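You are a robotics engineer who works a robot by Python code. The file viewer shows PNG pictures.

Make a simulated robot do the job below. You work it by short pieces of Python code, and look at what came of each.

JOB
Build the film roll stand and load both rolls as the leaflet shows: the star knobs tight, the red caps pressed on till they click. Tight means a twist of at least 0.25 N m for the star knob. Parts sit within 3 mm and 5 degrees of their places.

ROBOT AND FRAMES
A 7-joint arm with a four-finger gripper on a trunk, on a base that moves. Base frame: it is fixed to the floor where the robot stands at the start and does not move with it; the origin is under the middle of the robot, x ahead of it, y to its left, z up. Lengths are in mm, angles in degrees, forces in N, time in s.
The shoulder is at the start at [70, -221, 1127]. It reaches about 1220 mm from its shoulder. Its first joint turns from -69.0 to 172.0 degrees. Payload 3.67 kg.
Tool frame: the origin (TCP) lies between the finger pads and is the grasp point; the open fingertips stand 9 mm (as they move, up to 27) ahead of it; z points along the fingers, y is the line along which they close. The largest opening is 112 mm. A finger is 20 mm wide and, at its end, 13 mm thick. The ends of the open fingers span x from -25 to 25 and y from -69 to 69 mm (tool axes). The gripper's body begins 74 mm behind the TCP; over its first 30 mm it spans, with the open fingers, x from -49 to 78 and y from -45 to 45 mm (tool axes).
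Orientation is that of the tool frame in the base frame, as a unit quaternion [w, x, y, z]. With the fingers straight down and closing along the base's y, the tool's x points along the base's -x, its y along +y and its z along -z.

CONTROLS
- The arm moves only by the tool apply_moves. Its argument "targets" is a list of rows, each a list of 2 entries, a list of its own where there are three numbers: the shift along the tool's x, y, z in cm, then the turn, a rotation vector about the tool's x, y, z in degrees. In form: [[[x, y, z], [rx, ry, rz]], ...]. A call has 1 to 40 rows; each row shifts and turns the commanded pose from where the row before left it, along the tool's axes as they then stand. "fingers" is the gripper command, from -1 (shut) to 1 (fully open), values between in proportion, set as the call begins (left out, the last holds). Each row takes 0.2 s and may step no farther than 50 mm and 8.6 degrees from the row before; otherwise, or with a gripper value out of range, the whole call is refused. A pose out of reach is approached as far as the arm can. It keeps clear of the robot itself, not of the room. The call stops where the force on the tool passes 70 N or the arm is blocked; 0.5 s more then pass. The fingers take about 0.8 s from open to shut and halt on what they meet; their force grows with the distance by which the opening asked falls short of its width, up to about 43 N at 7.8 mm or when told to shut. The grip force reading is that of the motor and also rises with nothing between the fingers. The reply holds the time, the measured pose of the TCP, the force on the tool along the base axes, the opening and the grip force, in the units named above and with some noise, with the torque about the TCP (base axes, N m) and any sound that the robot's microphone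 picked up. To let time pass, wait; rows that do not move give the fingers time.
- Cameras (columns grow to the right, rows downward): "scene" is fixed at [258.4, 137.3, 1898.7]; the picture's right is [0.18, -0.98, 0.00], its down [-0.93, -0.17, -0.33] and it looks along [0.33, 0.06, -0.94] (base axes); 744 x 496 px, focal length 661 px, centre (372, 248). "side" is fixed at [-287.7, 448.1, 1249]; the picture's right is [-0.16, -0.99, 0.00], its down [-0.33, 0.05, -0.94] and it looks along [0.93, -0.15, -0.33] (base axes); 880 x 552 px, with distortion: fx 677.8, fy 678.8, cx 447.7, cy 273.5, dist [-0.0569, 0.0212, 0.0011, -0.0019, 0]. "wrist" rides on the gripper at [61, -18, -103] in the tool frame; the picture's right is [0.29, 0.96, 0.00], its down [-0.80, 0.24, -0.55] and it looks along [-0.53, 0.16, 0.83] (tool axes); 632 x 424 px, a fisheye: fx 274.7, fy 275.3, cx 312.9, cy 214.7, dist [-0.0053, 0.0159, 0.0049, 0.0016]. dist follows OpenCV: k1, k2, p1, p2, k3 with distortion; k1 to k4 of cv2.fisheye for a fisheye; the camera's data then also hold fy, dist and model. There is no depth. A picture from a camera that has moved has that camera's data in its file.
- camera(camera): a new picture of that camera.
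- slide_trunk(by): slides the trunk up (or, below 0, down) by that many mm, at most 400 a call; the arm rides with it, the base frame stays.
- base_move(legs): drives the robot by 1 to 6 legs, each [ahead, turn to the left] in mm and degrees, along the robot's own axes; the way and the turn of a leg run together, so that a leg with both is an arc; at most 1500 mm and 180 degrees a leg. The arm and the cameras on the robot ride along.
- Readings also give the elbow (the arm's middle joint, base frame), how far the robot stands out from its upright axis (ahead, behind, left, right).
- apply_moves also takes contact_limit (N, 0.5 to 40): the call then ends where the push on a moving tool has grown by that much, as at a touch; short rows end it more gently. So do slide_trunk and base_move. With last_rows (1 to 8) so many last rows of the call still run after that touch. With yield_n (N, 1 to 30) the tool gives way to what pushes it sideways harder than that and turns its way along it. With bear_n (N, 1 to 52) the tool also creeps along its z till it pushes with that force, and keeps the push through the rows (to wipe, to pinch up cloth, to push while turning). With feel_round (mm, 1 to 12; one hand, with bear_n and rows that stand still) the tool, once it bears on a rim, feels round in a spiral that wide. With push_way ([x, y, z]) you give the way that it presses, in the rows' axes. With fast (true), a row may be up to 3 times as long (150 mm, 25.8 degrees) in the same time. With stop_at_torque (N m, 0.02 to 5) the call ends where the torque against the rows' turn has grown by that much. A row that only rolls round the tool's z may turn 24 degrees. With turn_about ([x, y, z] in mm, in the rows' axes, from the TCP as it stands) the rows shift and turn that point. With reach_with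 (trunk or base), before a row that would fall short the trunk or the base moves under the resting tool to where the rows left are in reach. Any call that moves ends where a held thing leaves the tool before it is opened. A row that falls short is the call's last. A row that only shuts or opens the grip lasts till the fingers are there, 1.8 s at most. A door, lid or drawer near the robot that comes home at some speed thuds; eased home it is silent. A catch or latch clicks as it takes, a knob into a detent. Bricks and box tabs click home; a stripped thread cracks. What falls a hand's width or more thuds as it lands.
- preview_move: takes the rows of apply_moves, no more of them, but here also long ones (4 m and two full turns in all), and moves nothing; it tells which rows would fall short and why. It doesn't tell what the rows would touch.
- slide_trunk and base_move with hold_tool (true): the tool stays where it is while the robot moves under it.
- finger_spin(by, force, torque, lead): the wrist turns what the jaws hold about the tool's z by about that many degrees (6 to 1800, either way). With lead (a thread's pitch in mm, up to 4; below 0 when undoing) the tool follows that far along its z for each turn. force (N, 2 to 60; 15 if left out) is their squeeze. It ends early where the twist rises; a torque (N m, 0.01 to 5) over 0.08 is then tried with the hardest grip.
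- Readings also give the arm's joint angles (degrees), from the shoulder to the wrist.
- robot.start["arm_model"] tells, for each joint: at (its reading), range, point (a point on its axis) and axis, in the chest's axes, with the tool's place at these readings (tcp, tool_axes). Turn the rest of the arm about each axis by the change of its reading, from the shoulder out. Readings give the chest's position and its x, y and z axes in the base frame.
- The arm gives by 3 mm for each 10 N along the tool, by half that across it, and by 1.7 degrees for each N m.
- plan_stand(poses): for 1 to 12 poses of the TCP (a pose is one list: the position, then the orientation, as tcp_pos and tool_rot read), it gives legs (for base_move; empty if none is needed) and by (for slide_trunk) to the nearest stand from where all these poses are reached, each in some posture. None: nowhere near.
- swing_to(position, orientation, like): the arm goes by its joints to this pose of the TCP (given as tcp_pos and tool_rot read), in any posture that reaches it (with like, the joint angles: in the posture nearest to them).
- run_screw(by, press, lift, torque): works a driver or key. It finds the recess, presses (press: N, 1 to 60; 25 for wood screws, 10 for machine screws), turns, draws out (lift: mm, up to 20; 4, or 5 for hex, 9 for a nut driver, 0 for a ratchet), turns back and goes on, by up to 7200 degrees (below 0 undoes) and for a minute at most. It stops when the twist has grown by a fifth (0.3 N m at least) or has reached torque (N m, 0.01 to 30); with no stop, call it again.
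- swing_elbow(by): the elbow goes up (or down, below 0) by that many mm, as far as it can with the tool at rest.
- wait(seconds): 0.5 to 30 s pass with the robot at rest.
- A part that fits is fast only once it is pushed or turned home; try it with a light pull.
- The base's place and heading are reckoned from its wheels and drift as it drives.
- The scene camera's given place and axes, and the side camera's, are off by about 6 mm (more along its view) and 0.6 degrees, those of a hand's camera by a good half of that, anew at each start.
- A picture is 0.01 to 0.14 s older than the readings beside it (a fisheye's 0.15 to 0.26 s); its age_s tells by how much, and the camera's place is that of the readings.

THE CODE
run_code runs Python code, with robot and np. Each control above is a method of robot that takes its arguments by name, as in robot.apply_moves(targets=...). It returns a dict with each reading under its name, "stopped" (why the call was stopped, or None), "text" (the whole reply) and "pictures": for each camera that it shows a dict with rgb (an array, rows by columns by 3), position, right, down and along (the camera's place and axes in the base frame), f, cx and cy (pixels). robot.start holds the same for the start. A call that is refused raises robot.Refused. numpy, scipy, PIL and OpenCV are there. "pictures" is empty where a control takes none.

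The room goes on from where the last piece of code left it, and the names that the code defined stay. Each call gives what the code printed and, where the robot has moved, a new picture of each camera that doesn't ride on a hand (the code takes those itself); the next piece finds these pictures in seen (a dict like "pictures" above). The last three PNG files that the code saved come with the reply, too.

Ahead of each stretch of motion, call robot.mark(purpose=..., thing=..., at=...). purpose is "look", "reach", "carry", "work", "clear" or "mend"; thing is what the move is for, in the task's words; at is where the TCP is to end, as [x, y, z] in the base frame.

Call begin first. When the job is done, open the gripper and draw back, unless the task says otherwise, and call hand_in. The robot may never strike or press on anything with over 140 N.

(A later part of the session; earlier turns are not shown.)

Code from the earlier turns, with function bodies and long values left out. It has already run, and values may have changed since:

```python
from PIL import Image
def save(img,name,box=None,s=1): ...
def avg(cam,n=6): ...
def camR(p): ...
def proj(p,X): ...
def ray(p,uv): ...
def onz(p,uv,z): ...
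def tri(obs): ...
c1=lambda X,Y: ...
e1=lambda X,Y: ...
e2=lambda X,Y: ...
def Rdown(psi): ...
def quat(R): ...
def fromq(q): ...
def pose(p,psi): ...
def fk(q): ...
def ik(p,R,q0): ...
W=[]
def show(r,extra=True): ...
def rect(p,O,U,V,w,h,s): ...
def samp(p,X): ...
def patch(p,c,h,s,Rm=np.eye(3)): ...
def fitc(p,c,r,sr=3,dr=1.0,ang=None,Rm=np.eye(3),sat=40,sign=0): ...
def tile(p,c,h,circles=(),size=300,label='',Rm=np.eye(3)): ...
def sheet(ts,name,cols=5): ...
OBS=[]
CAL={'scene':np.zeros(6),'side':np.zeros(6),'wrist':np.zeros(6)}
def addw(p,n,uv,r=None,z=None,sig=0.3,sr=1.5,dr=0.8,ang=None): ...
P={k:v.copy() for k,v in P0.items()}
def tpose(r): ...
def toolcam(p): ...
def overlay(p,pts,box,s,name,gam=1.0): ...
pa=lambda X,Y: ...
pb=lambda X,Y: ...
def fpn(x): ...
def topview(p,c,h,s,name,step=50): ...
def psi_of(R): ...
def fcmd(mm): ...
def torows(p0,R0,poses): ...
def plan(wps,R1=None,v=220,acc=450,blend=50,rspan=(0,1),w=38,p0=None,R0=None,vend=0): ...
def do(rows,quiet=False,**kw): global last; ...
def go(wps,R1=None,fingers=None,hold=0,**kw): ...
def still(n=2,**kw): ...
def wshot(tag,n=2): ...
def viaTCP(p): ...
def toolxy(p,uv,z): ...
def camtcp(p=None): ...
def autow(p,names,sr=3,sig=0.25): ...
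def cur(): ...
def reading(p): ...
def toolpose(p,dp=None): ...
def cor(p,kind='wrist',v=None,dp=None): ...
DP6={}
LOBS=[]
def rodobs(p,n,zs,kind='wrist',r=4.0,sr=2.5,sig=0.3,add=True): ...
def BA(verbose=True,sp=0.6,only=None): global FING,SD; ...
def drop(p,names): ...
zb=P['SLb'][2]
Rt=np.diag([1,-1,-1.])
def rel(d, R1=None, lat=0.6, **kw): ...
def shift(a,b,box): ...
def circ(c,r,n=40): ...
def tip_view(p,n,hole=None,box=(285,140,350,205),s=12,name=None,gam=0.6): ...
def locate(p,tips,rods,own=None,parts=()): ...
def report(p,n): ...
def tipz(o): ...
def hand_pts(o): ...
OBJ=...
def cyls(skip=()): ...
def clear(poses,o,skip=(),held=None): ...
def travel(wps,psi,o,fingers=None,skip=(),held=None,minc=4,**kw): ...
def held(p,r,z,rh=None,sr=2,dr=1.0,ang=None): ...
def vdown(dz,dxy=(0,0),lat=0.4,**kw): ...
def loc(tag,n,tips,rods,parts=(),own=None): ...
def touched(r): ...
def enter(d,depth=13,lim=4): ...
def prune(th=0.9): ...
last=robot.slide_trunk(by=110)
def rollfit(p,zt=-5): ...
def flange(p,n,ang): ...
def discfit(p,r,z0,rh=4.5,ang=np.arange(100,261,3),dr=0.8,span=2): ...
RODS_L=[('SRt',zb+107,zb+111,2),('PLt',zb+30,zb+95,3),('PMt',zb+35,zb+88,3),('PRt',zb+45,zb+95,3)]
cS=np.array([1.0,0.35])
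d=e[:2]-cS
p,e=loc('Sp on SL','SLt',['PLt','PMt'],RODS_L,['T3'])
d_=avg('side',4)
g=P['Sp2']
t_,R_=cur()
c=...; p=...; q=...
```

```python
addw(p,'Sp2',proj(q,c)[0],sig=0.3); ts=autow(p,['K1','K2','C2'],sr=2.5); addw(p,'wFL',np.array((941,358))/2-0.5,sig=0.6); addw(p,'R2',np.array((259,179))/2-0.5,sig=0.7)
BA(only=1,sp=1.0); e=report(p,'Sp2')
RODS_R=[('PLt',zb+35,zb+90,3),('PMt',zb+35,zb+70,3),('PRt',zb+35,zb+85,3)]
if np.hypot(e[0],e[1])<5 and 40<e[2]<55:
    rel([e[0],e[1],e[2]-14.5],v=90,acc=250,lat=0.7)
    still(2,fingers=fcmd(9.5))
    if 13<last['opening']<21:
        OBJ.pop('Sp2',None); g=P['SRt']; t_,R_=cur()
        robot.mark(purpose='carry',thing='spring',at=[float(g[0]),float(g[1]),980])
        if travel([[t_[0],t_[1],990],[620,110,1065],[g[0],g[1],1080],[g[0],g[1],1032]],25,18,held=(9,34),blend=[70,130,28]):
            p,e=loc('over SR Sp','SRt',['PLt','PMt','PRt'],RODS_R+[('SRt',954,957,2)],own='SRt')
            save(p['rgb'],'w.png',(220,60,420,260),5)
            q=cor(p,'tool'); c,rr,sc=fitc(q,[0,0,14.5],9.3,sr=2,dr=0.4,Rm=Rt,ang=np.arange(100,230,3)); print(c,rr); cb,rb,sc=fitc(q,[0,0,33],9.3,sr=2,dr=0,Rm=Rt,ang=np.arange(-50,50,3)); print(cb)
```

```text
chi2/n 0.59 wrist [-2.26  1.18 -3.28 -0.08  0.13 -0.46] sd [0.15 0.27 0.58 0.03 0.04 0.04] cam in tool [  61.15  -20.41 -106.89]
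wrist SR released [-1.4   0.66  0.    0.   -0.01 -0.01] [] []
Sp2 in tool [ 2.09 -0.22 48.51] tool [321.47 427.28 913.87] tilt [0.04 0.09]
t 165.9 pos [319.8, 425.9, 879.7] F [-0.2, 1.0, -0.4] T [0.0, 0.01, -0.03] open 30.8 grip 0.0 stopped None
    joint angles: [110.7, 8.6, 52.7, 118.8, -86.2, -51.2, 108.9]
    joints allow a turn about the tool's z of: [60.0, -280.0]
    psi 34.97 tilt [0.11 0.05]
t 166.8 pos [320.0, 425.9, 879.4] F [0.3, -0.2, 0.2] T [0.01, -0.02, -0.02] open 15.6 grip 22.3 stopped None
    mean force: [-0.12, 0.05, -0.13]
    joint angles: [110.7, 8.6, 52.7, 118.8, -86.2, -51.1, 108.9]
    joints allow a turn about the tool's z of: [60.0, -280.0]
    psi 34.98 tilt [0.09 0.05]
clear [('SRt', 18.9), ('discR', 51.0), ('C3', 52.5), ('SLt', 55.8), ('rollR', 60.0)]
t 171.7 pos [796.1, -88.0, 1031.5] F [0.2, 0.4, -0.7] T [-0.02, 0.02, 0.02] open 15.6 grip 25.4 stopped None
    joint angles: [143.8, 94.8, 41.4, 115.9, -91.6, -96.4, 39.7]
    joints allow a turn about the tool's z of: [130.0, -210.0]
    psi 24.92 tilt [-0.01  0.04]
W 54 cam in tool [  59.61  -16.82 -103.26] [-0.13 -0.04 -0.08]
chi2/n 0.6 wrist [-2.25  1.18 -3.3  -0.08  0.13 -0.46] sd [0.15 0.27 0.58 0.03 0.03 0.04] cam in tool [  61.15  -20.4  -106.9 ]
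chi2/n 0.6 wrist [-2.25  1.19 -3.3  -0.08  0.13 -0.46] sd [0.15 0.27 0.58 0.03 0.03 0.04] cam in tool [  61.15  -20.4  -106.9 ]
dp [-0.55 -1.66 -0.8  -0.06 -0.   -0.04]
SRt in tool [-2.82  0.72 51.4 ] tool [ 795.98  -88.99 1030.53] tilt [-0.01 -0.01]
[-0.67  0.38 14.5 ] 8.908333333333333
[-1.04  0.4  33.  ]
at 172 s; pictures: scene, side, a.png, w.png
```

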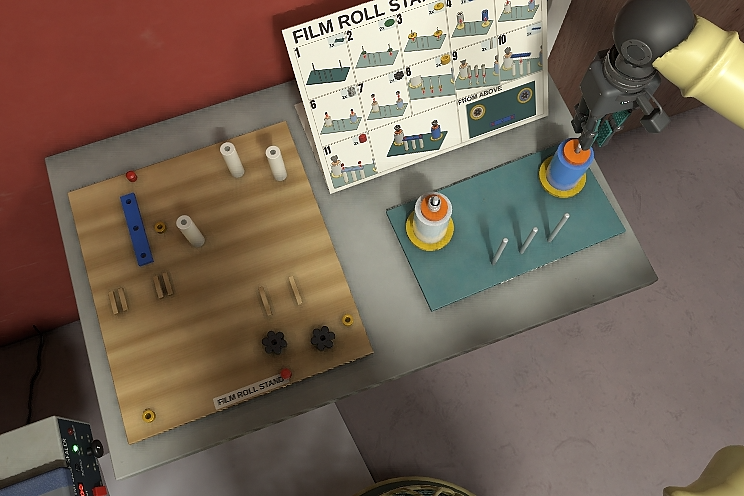

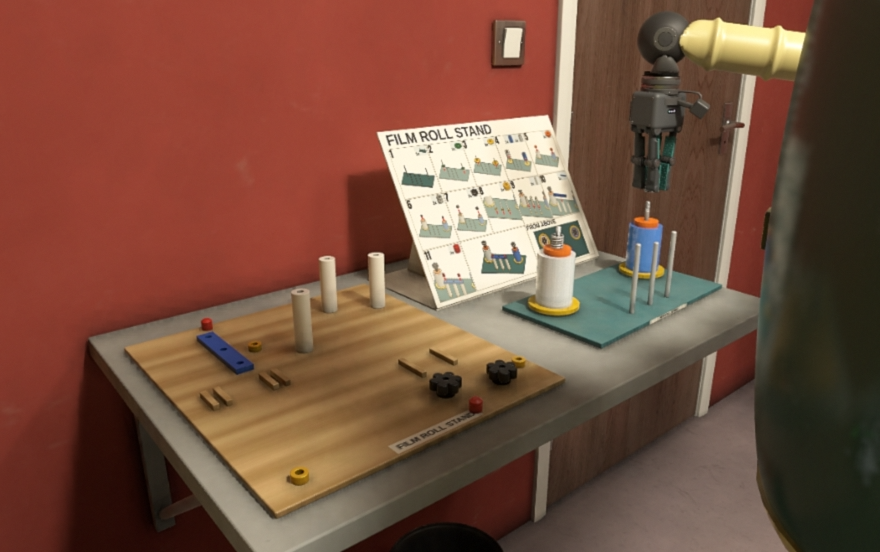

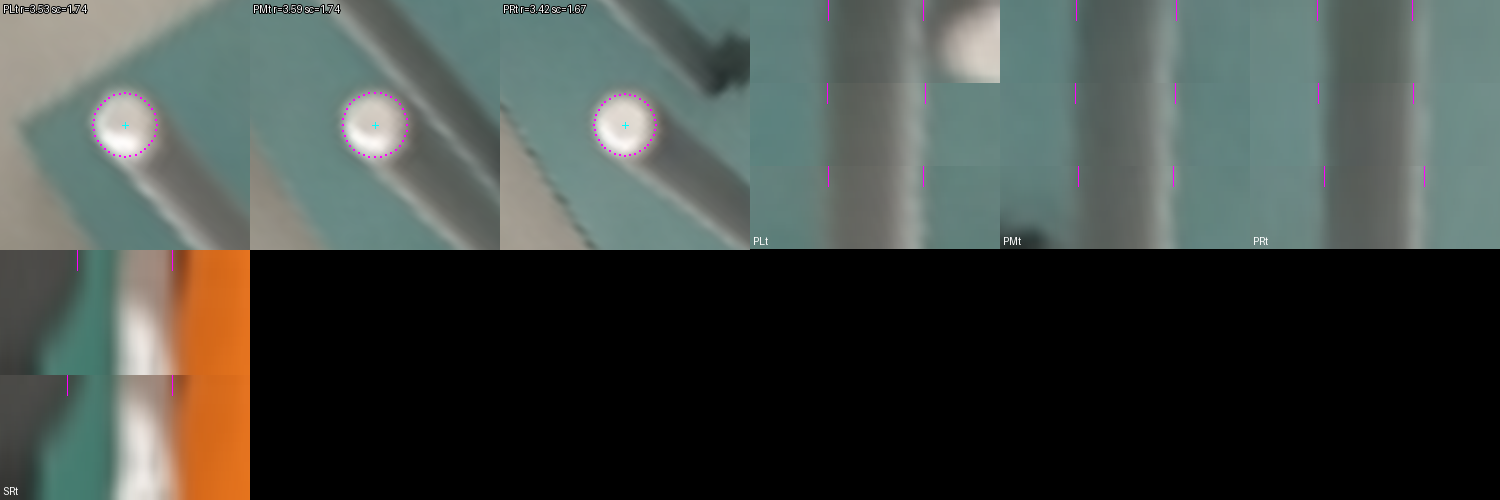

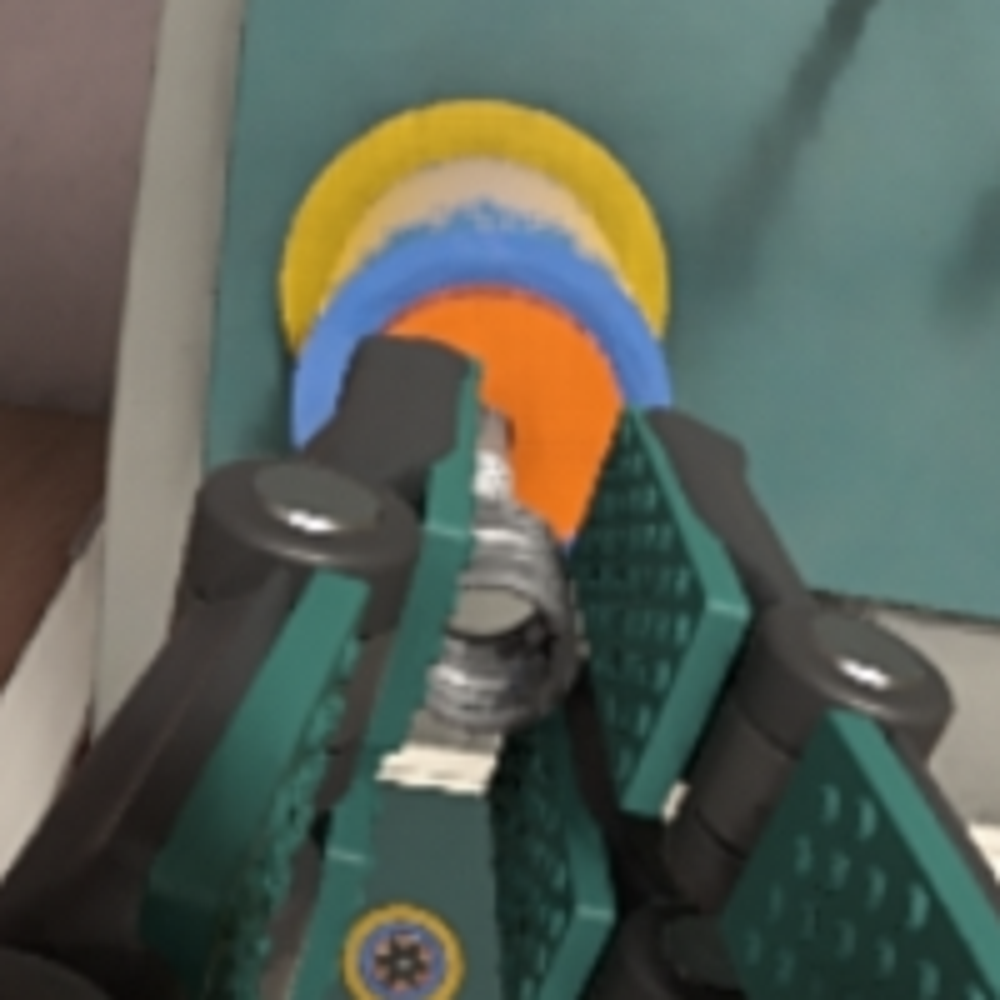

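```python
LOBS[:]=[o for o in LOBS if not(o[0] is p and o[2]=='SRt')]; BA(False,sp=1.0); e=report(p,'SRt')
cS=np.array([-0.6,0.35]); d=e[:2]-cS
rel([d[0],d[1],14.5],v=50,acc=200,lat=0.9)
r=do([[[0,0,0.3],[0,0,0]]]*2+[[[0,0,0.5],[0,0,0]]]*5+[[[0,0,0.2],[0,0,0]]]*6,contact_limit=4); print(cur()[0])
p,e=loc('Sp on SR','SRt',['PMt','PRt'],RODS_R)
save(p['rgb'],'w.png',(220,60,420,260),5)
q=cor(W[22]); ts=[tile(q,P[n],26,[(P[n],20)],500,n) for n in('K1','K2')]; q=cor(W[0]); ts+=[tile(q,P[n],26,[(P[n],20)],500,n) for n in('K1','K2')]
sheet([Image.fromarray((255*(np.asarray(t)/255.)**0.55).astype(np.uint8)) for t in ts],'k.png',2); print(P['K1'],P['K2'])
```

```text
chi2/n 0.6 wrist [-2.25  1.19 -3.3  -0.08  0.13 -0.46] sd [0.15 0.27 0.58 0.03 0.03 0.04] cam in tool [  61.15  -20.4  -106.9 ]
SRt in tool [-2.8   0.78 51.47] tool [ 796.01  -89.02 1030.6 ] tilt [-0.01 -0.02]
t 172.9 pos [798.4, -87.0, 1017.4] F [0.3, 0.1, 0.0] T [0.02, 0.02, 0.0] open 15.6 grip 26.0 stopped None
    joint angles: [142.9, 94.6, 40.3, 115.3, -92.1, -94.5, 39.3]
    joints allow a turn about the tool's z of: [130.0, -210.0]
    psi 24.92 tilt [-0.01  0.03]
t 176.0 pos [800.1, -85.2, 980.4] F [0.1, -1.0, 2.4] T [-0.02, 0.03, -0.02] open 15.6 grip 25.1 stopped stopped in row 13: the force on the tool changed by as much as was asked; the commanded pose now lies on the row's line, as far along as the tool got
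    joint angles: [140.8, 94.7, 37.9, 114.9, -94.0, -90.3, 38.9]
    joints allow a turn about the tool's z of: [130.0, -210.0]
    stopped in row 13: the force on the tool changed by as much as was asked; the commanded pose now lies on the row's line, as far along as the tool got
    psi 24.92 tilt [ 0.07 -0.05]
[799.46 -85.9  979.67]
W 55 cam in tool [  62.92  -18.36 -102.  ] [-0.15  0.08 -0.08]
chi2/n 0.59 wrist [-2.25  1.19 -3.3  -0.09  0.14 -0.46] sd [0.15 0.27 0.58 0.03 0.03 0.04] cam in tool [  61.15  -20.4  -106.91]
chi2/n 0.59 wrist [-2.25  1.19 -3.3  -0.09  0.14 -0.46] sd [0.15 0.27 0.58 0.03 0.03 0.04] cam in tool [  61.15  -20.4  -106.91]
dp [ 0.15 -0.13  0.02 -0.02  0.02 -0.  ]
SRt in tool [ 1.75 -0.42  0.56] tool [799.61 -86.03 979.69] tilt [ 0.05 -0.07]
[425.8  334.32 866.2 ] [446.08 260.68 866.03]
at 176 s; pictures: scene, side, a.png, w.png, k.png
```

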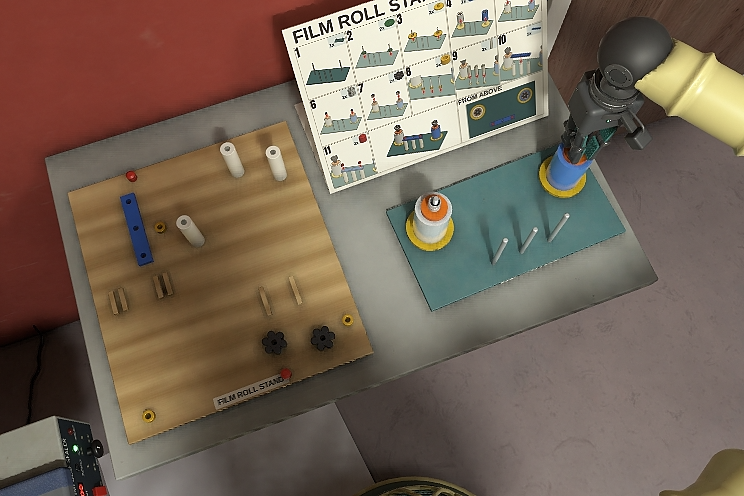

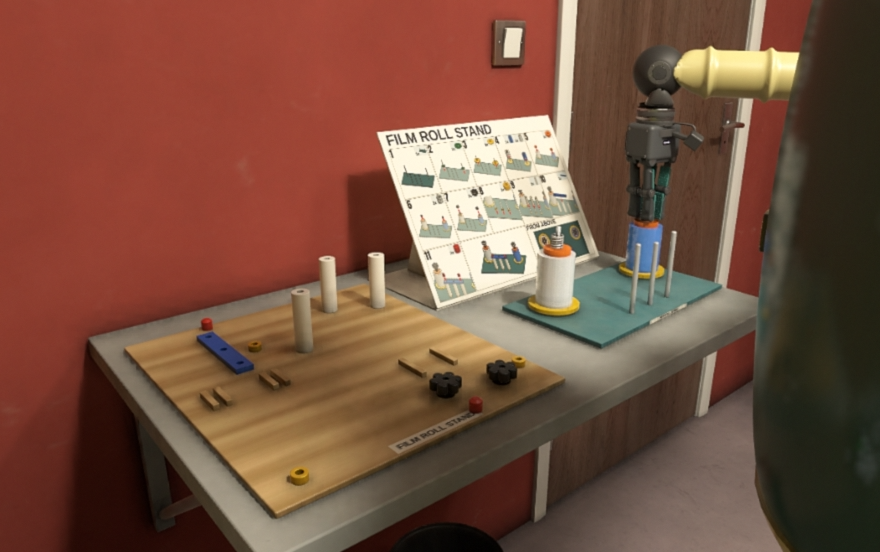

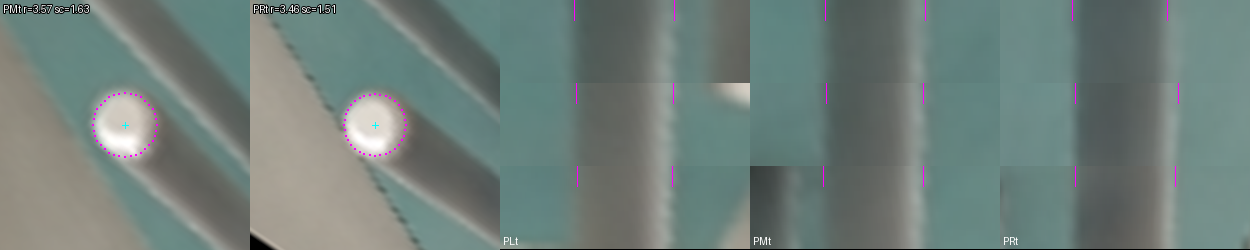

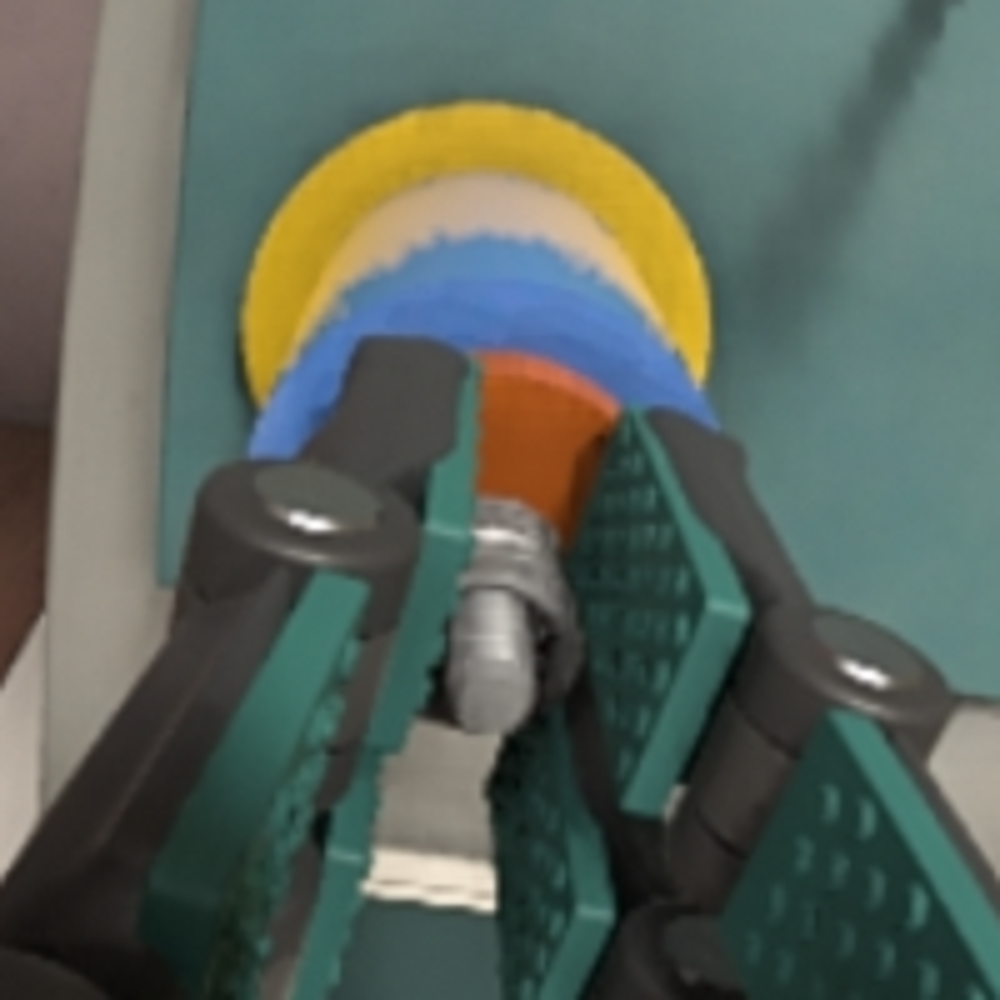

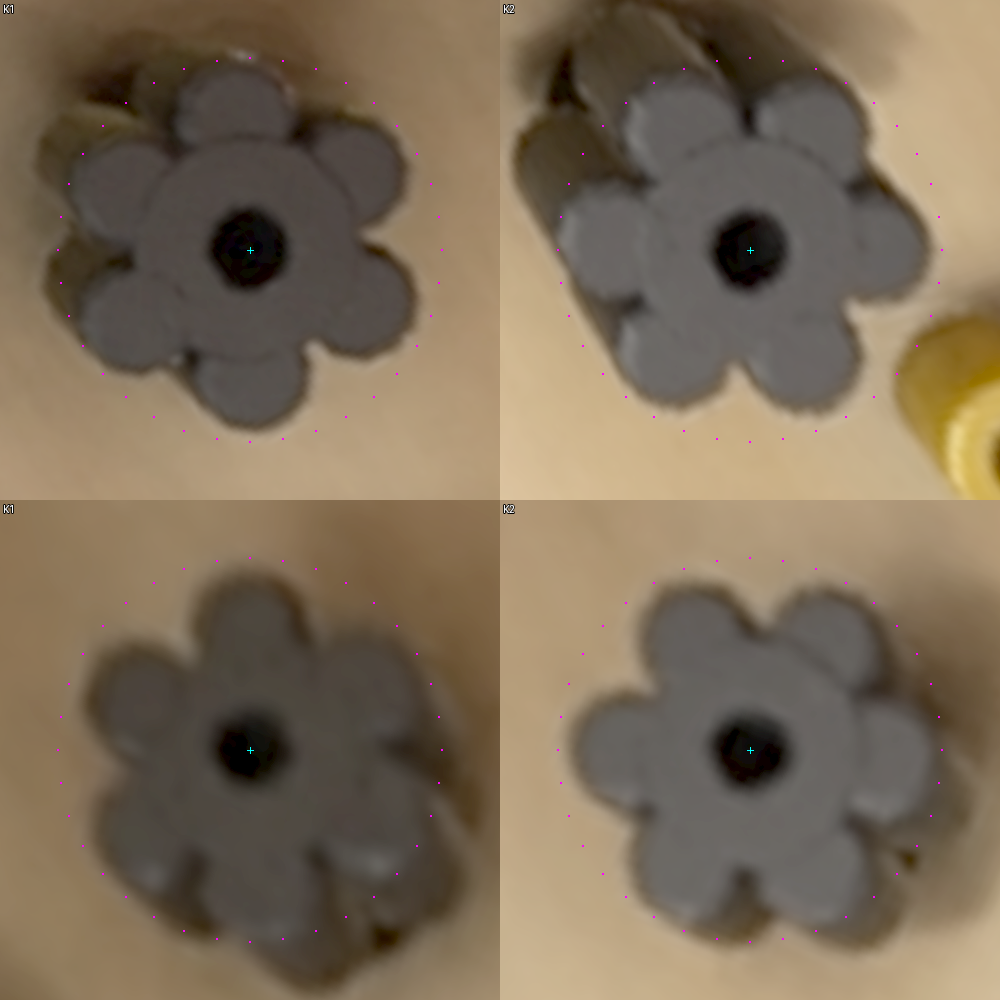

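```python
do([[[0.12,-0.04,-0.05],[0,0,0]],[[0.11,-0.04,0.0],[0,0,0]]])
p,e=loc('Sp on SR b','SRt',['PMt','PRt'],RODS_R)
save(p['rgb'],'w0.png',(260,120,380,240),6)
robot.mark(purpose='clear',thing='spring',at=[798,-87,1020])
still(1,fingers=fcmd(30))
g=P['K2']; t_,R_=cur()
robot.mark(purpose='reach',thing='star knob',at=[float(g[0]),float(g[1]),883.5])
if travel([[t_[0],t_[1],1045],[590,50,1045],[g[0],g[1],1010],[g[0],g[1],914]],118,48,fingers=48,blend=[28,80,50],rspan=(0.12,0.88),skip=['rollR','discR']):
    p=wshot('over K2'); save(p['rgb'],'w.png',s=2); print(last['elbow'])
```

```text
t 176.6 pos [797.3, -87.0, 979.3] F [-0.5, 0.4, 0.4] T [-0.02, -0.02, 0.01] open 15.6 grip 25.7 stopped None
    joint angles: [140.9, 95.3, 38.2, 115.1, -94.2, -90.8, 38.8]
    joints allow a turn about the tool's z of: [130.0, -210.0]
    psi 24.92 tilt [0.01 0.05]
W 56 cam in tool [  61.24  -19.37 -103.56] [-0.14  0.02 -0.08]
chi2/n 0.59 wrist [-2.24  1.2  -3.29 -0.09  0.14 -0.46] sd [0.15 0.27 0.58 0.03 0.03 0.04] cam in tool [  61.14  -20.38 -106.91]
chi2/n 0.59 wrist [-2.24  1.21 -3.29 -0.09  0.14 -0.46] sd [0.15 0.27 0.58 0.03 0.03 0.04] cam in tool [  61.14  -20.38 -106.91]
dp [ 1.16  1.16  0.   -0.02  0.01 -0.01]
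SRt in tool [ 0.77 -0.27  0.19] tool [798.74 -86.64 979.32] tilt [0.   0.04]
t 177.2 pos [796.8, -86.7, 978.9] F [-0.3, 0.3, -0.3] T [0.05, -0.04, 0.01] open 29.5 grip 0.0 stopped None
    mean force: [-0.41, 0.26, -0.14]
    joint angles: [140.9, 95.3, 38.1, 115.2, -94.2, -90.7, 38.8]
    joints allow a turn about the tool's z of: [130.0, -210.0]
    psi 24.92 tilt [-0.    0.06]
clear [('SRt', 19.8), ('K2', 23.3), ('C2', 36.2), ('K1', 36.9), ('R2', 47.2)]
t 181.4 pos [444.5, 258.3, 913.8] F [-0.6, 0.6, 0.4] T [-0.03, 0.0, 0.02] open 47.5 grip 0.1 stopped None
    joint angles: [114.5, 36.6, 48.6, 134.1, -93.6, -58.1, 15.0]
    joints allow a turn about the tool's z of: [160.0, -180.0]
    psi 118.22 tilt [ 0.16 -0.01]
W 57 cam in tool [  61.81  -17.62 -104.88] [-0.15  0.02 -0.05]
[695.5, -61.1, 1393.2]
at 181 s; pictures: scene, side, a.png, w0.png, w.png
```

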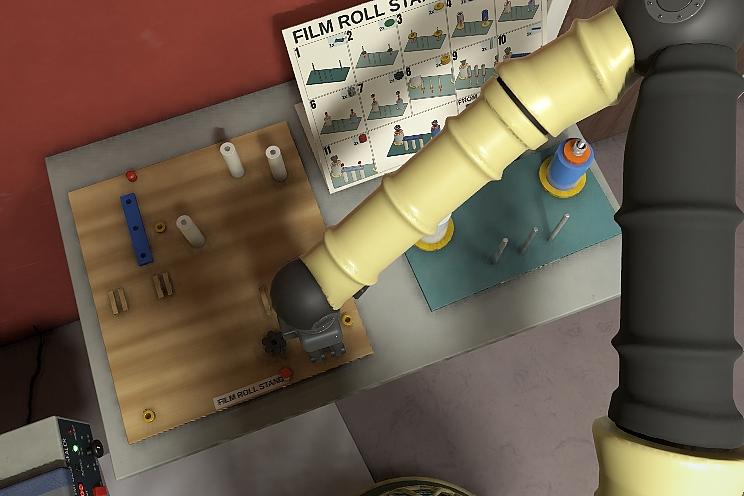

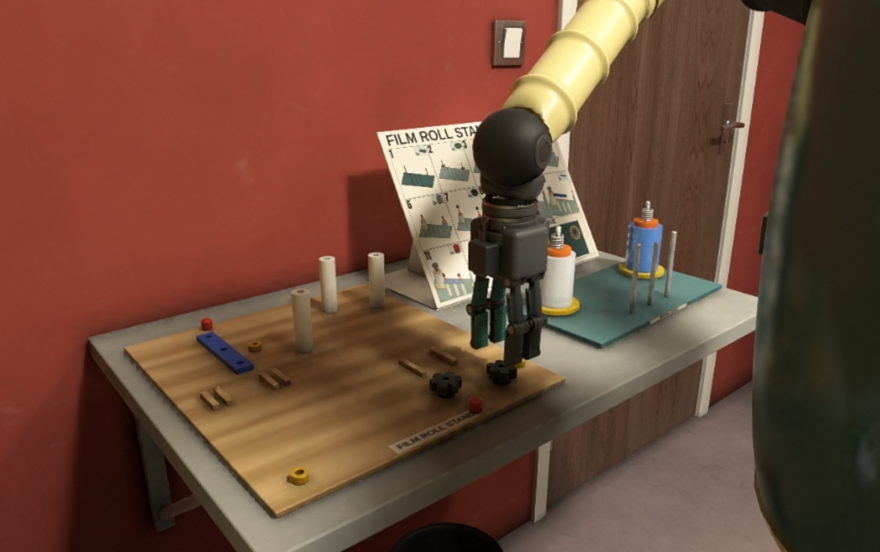

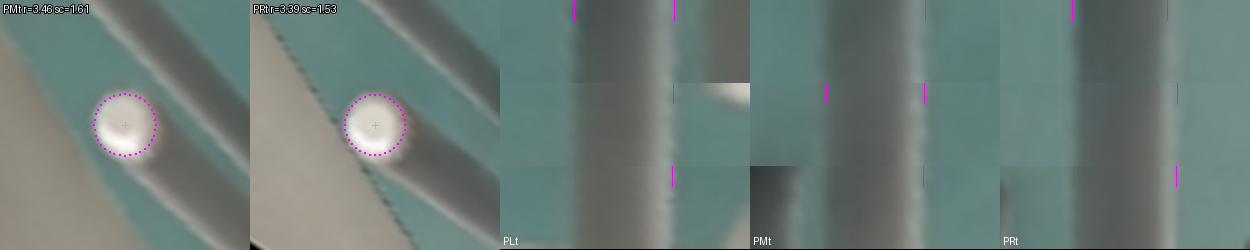

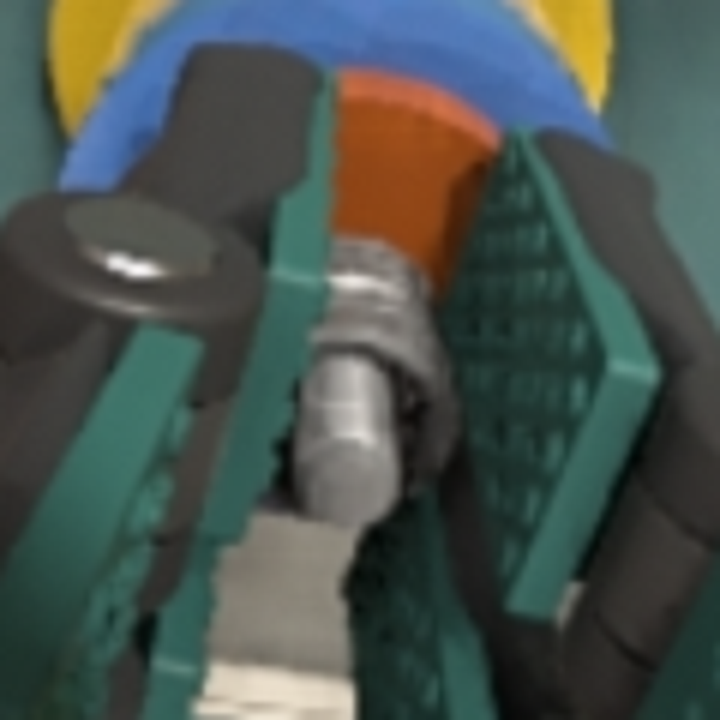

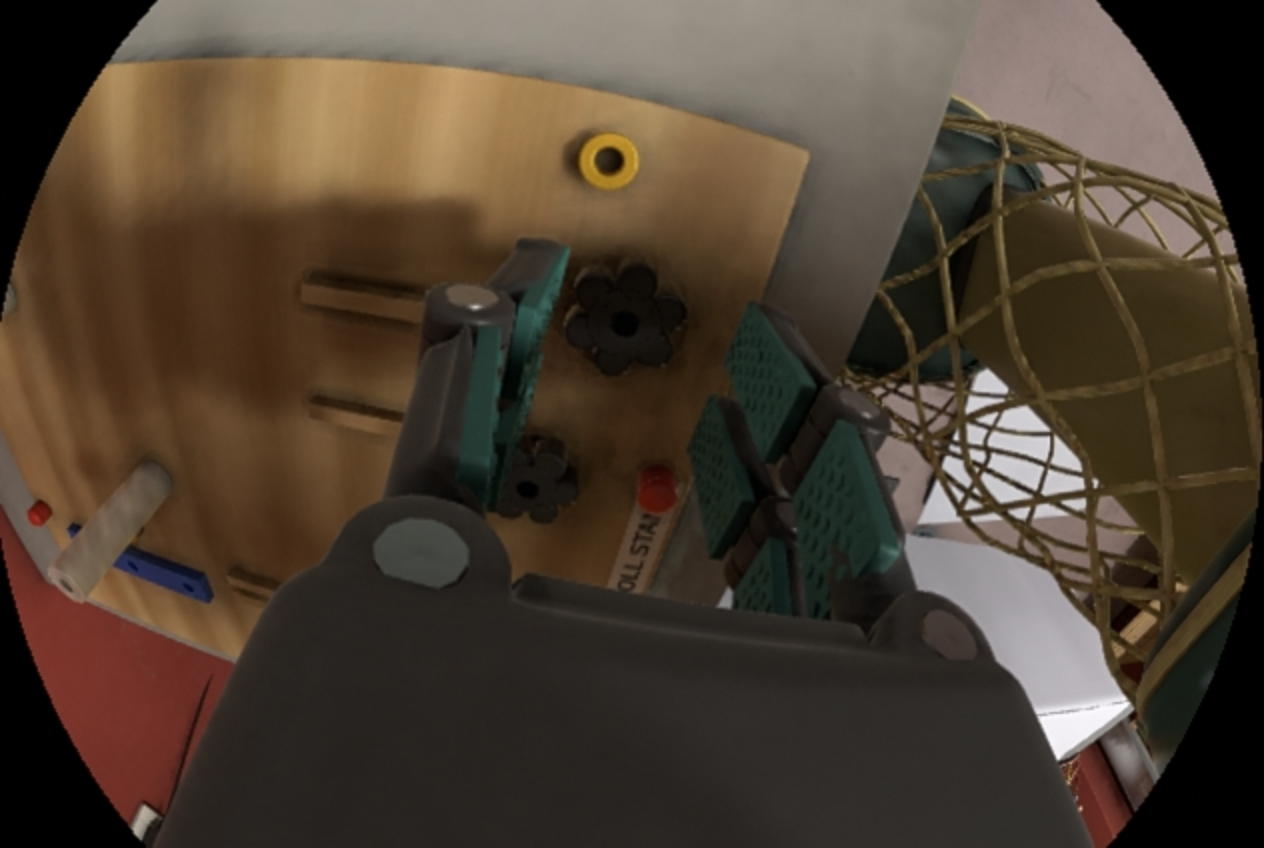

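```python
p=W[57]
ts=autow(p,['K2','K1','C2','B3'],sr=3); addw(p,'wFR',np.array((809,152))/2-0.5,sig=0.6); addw(p,'R2',np.array((658,494))/2-0.5,sig=0.7)
BA(only=1,sp=1.0); e=report(p,'K2')
def gam(t,g=0.55): return Image.fromarray((255*(np.asarray(t)/255.)**g).astype(np.uint8))
ts.append(gam(tile(cor(p,'tool'),e,24,[(e,19)],250,Rm=Rt))); sheet(ts,'a.png')
if np.hypot(e[0],e[1])<5 and 40<e[2]<55:
    rel([e[0],e[1],e[2]-17],v=90,acc=250,lat=0.7)
    still(2,fingers=fcmd(28))
    p=wshot('K2 gripped',4); overlay(p,[],(240,110,400,260),6,'w.png',0.55)
```

```text
chi2/n 0.64 wrist [-2.3   1.21 -3.45 -0.09  0.12 -0.47] sd [0.14 0.27 0.56 0.03 0.03 0.03] cam in tool [  61.2   -20.47 -107.04]
wrist SR released [-1.46  0.71  0.    0.   -0.01 -0.01] [] []
K2 in tool [-1.88 -1.97 52.12] tool [445.18 258.09 917.96] tilt [ 0.12 -0.11]
t 182.5 pos [445.9, 263.3, 880.2] F [0.4, 0.5, -0.2] T [0.0, -0.01, 0.01] open 47.5 grip 0.2 stopped None
    joint angles: [111.1, 35.2, 47.3, 132.3, -97.4, -56.5, 16.4]
    joints allow a turn about the tool's z of: [160.0, -190.0]
    psi 118.16 tilt [0.18 0.03]
t 184.4 pos [446.3, 262.1, 879.2] F [-1.0, 1.2, 4.2] T [0.02, 0.01, -0.04] open 36.3 grip 42.5 stopped None
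    mean force: [-0.16, -0.03, 0.78]
    joint angles: [111.2, 35.3, 47.3, 132.3, -97.4, -56.5, 16.4]
    joints allow a turn about the tool's z of: [160.0, -190.0]
    psi 118.18 tilt [0.12 0.09]
W 58 cam in tool [  61.73  -18.7  -104.61] [ 0.02  0.12 -0.14]
at 184 s; pictures: scene, side, a.png, w.png
```

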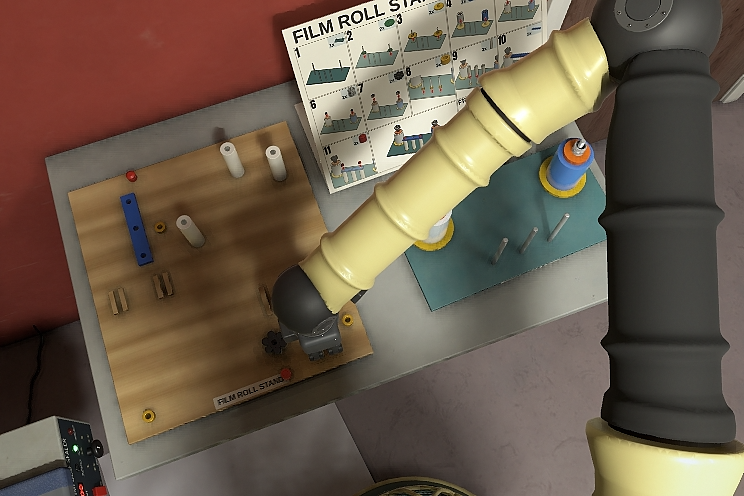

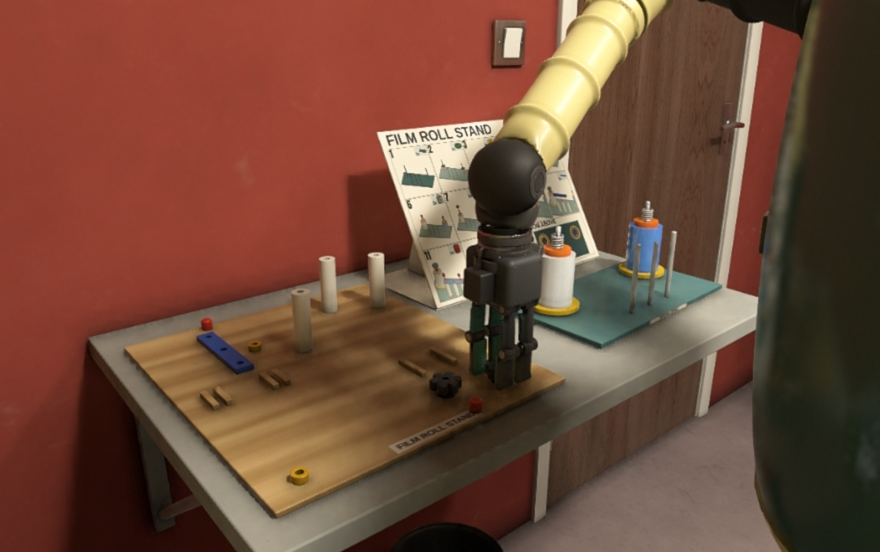

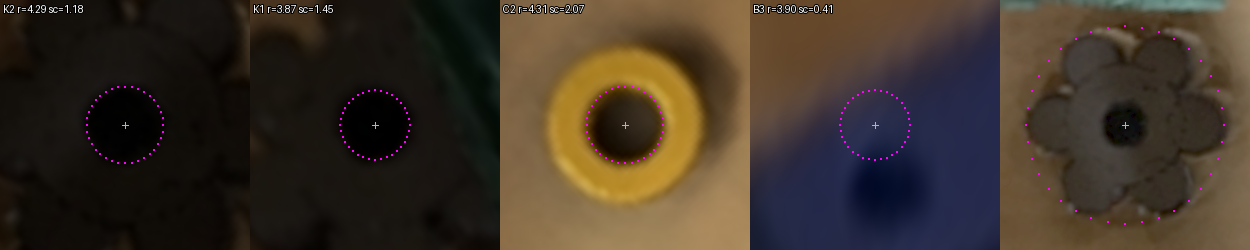

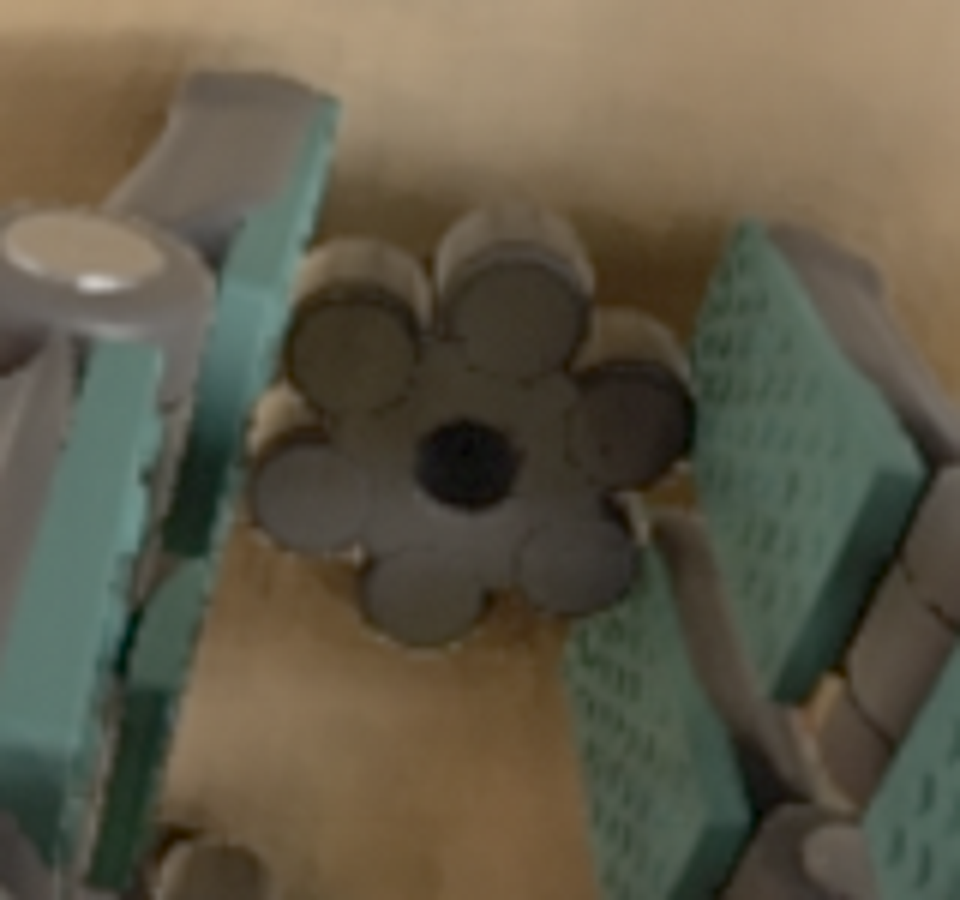

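```python
drop(W[57],['B3'])
p=W[58]; ts=autow(p,['C2'],sr=3)
save(p['rgb'],'w.png',s=2)
BA(only=1,sp=1.0); report(W[57],'K2'); report(p,'K2')
def bright(p,k=3.0):
    q={a:b for a,b in p.items() if a!='_f'}; q['rgb']=np.clip(p['rgb']*k,0,255); return q
def knobfit(q,c,Rm,a0,show=None):
    h,rh,sc=fitc(q,c,4.2,sr=2.5,dr=0.4,Rm=Rm); L=[]
    for k in range(6):
        a=np.radians(a0+60*k); c0=h+13*(np.cos(a)*Rm[:,0]+np.sin(a)*Rm[:,1])
        l,rl,s2=fitc(q,c0,5.7,sr=1.2,dr=0.3,Rm=Rm); L.append((l,rl))
    C=np.array([l for l,r in L]); D=[np.linalg.norm(C[k]-C[k+3])/2 for k in range(3)]
    print('hole',h,round(rh,2),'lobes',C.mean(0),np.round(D,2),np.round([r for l,r in L],1))
    return h,np.mean(D),gam(tile(q,h,24,[(h,rh)]+L,400,Rm=Rm),0.8)
h,D,t1=knobfit(cor(bright(W[0])),P['K2'],np.eye(3),-2)
h,D,t2=knobfit(cor(bright(W[57])),P['K2'],np.eye(3),-2)
h,D,t3=knobfit(cor(bright(p),'tool'),np.array([0,0,14.]),Rt,0)
sheet([t1,t2,t3],'a.png')
```

```text
chi2/n 0.61 wrist [-2.25  1.17 -3.52 -0.09  0.14 -0.46] sd [0.14 0.27 0.54 0.03 0.03 0.03] cam in tool [  61.28  -20.44 -107.08]
wrist SR released [-1.45  0.69  0.    0.   -0.01 -0.01] [] []
K2 in tool [-2.01 -1.97 52.57] tool [445.03 257.86 918.58] tilt [0.15 0.  ]
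K2 in tool [ 0.82  2.24 13.76] tool [447.51 262.33 879.79] tilt [0.12 0.09]
hole [446.43 257.87 866.02] 3.79 lobes [446.88 257.47 866.02] [13.43 14.84 13.57] [5.4 4.9 5.9 5.8 4.9 5.4]
hole [446.81 259.39 866.02] 4.28 lobes [447.07 259.   866.02] [13.2  13.16 13.28] [5.8 5.5 5.6 5.6 5.6 5.9]
hole [ 0.63  0.02 14.  ] 4.27 lobes [ 1.32 -0.13 14.  ] [13.37 13.76 13.59] [5.6 5.7 5.5 5.5 6.1 6.1]
at 184 s; pictures: w.png, a.png
```

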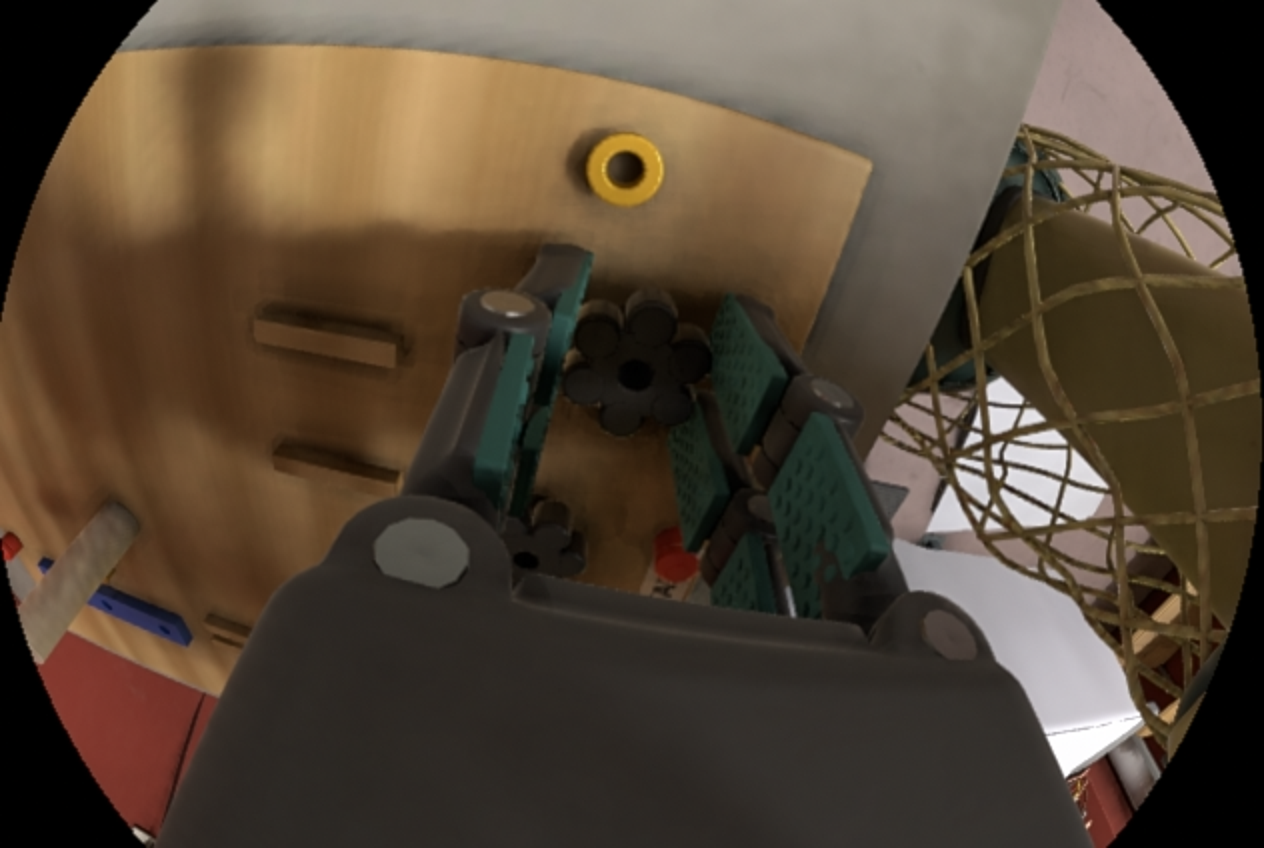

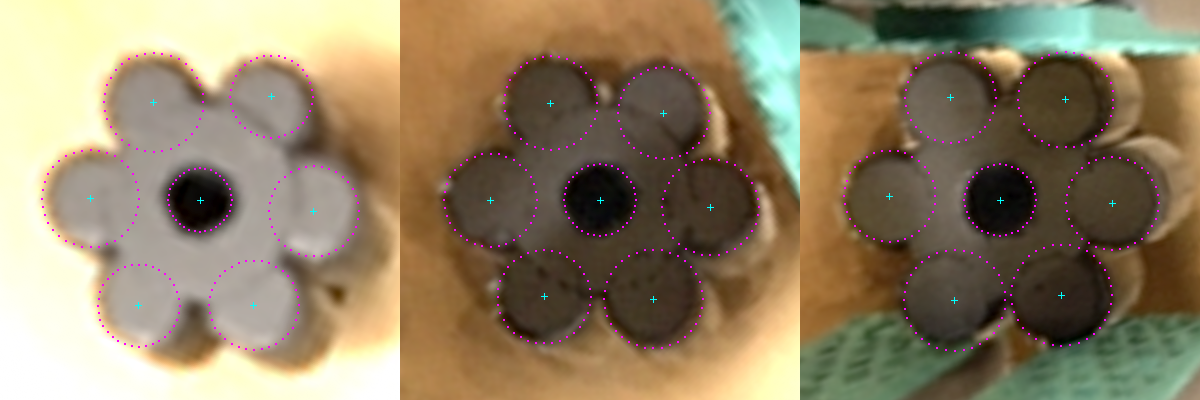

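```python
for i,w_ in enumerate(W):
    if id(w_) in DP6 and (np.abs(DP6[id(w_)][:3]).max()>1.7 or i==0):
        q=cor(w_); print(i,w_['tag'],DP6[id(w_)],[(o[2],np.round(proj(q,P[o[2]])[0]-o[3],1).tolist()) for o in OBS if o[0] is w_])
for n in ['K1','K2','C1','C2','C3','R2','wFR','wFL','G1','Y1','O1','SLt','SRt','PLt','PMt','PRt']: print(n,P[n],SD[n])
print(CAL)
overlay(cor(W[57]),np.array([P[n] for n in ['K1','K2','C2','R2','wFR','R1','T1','B1','B2','B3']]),(0,30,440,330),3.5,'w.png',0.6)
```

```text
0 after turn [-0.39  2.59  0.8  -0.09 -0.05 -0.02] [('K2', [0.0, 0.1]), ('K1', [0.0, -0.1]), ('C2', [0.2, 0.2]), ('Y2', [-0.3, -0.3]), ('C3', [-0.5, 0.2]), ('RW', [0.0, -0.5]), ('SLt', [-0.5, -0.1]), ('R2', [1.0, 0.5]), ('SLb', [0.5, -1.3]), ('wFR', [0.5, 0.2]), ('bBL', [-0.3, 0.3]), ('wFL', [0.1, 0.5]), ('G2', [0.2, -0.1])]
2 at G2 [ 0.3  -0.57 -2.26 -0.02 -0.    0.05] [('G2', [-0.0, 0.0]), ('Y1', [-0.0, -0.2]), ('O2', [-0.0, 0.1])]
4 over SL [-1.25  2.48  0.39  0.1   0.03  0.05] [('Y1', [0.2, 0.0]), ('O2', [0.2, 0.0]), ('T1', [-0.0, -0.1]), ('T2', [-0.1, -0.1]), ('T3', [0.0, 0.0]), ('PLt', [0.0, 0.2]), ('PMt', [0.1, 0.0]), ('PRt', [0.2, -0.0]), ('bFR', [-0.4, 1.0]), ('bBR', [0.2, 0.7]), ('bBL', [0.2, -0.7]), ('SRt', [-0.8, 0.4]), ('SLb', [0.4, 1.1]), ('SRb', [0.8, 0.6]), ('PLb', [-0.4, -0.0]), ('PMb', [-0.3, -0.6]), ('PRb', [-0.1, -0.1])]
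7 SL tip c [ 0.77 -1.97 -0.55  0.07 -0.01 -0.02] [('PLt', [0.1, 0.3]), ('PMt', [-0.1, 0.3]), ('PRt', [0.2, -0.1]), ('Y1', [0.0, 0.1]), ('T3', [0.1, 0.1])]
10 over G1 [ 0.4  -1.3   2.14 -0.07  0.01  0.05] [('G1', [-0.1, -0.1]), ('Y1', [-0.1, 0.1]), ('T1', [0.2, 0.0]), ('B1', [-0.0, -0.0]), ('B2', [-0.1, 0.0]), ('B3', [-0.1, -0.1]), ('O1', [0.0, 0.0])]
31 RW at hub [-1.47 -1.22  2.21  0.04 -0.02 -0.1 ] [('PLt', [-0.0, 0.2]), ('PMt', [0.1, 0.0]), ('T3', [-0.1, 0.1])]
46 over SR O [-0.86  1.71 -0.04 -0.03 -0.01 -0.01] [('PLt', [-0.2, -0.1]), ('PMt', [0.1, 0.0]), ('PRt', [0.2, 0.3])]
47 SR tip O [ 0.2  -0.46 -2.08 -0.02  0.    0.03] [('PLt', [-0.0, 0.1]), ('PMt', [-0.0, -0.1]), ('PRt', [-0.1, 0.1])]
54 over SR Sp [-0.59 -1.75 -0.75 -0.06 -0.   -0.04] [('PLt', [-0.2, -0.0]), ('PMt', [0.1, -0.1]), ('PRt', [0.1, 0.1])]
57 over K2 [ 0.38 -0.09  4.1   0.02  0.01  0.  ] [('K2', [0.0, 0.1]), ('K1', [-0.0, 0.0]), ('C2', [0.1, -0.1]), ('wFR', [-0.5, -0.2]), ('R2', [0.1, 2.1])]
K1 [425.65 334.24 866.21] [0.33 0.33 0.63]
K2 [445.96 260.57 866.02] [0.32 0.32 0.62]
C1 [584.18 570.54 855.08] [0.4  0.43 0.65]
C2 [483.99 228.58 854.91] [0.29 0.3  0.62]
C3 [281.63 500.26 855.25] [0.43 0.44 0.65]
R2 [382.34 306.51 858.42] [0.44 0.41 0.74]
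wFR [441.85 179.55 844.86] [0.42 0.4  0.7 ]
wFL [236.89 520.07 844.52] [0.53 0.51 0.69]
G1 [621.77 455.14 849.94] [0.41 0.37 0.68]
Y1 [540.43 410.55 867.97] [0.32 0.33 0.63]
O1 [545.61 655.61 867.21] [0.42 0.52 0.66]
SLt [662.56 122.43 979.64] [0.27 0.24 0.62]
SRt [798.05 -87.31 979.25] [0.33 0.29 0.64]
PLt [622.4    9.67 958.58] [0.28 0.25 0.58]
PMt [650.4  -33.71 951.04] [0.29 0.26 0.59]
PRt [678.57 -77.13 958.49] [0.3  0.27 0.59]
{'scene': array([-2.26,  4.32,  5.91,  0.31,  0.47, -0.02]), 'side': array([-6.04, -0.28,  5.36, -0.29, -0.4 ,  0.1 ]), 'wrist': array([-2.25,  1.17, -3.52, -0.09,  0.14, -0.46])}
at 184 s; pictures: w.png
```

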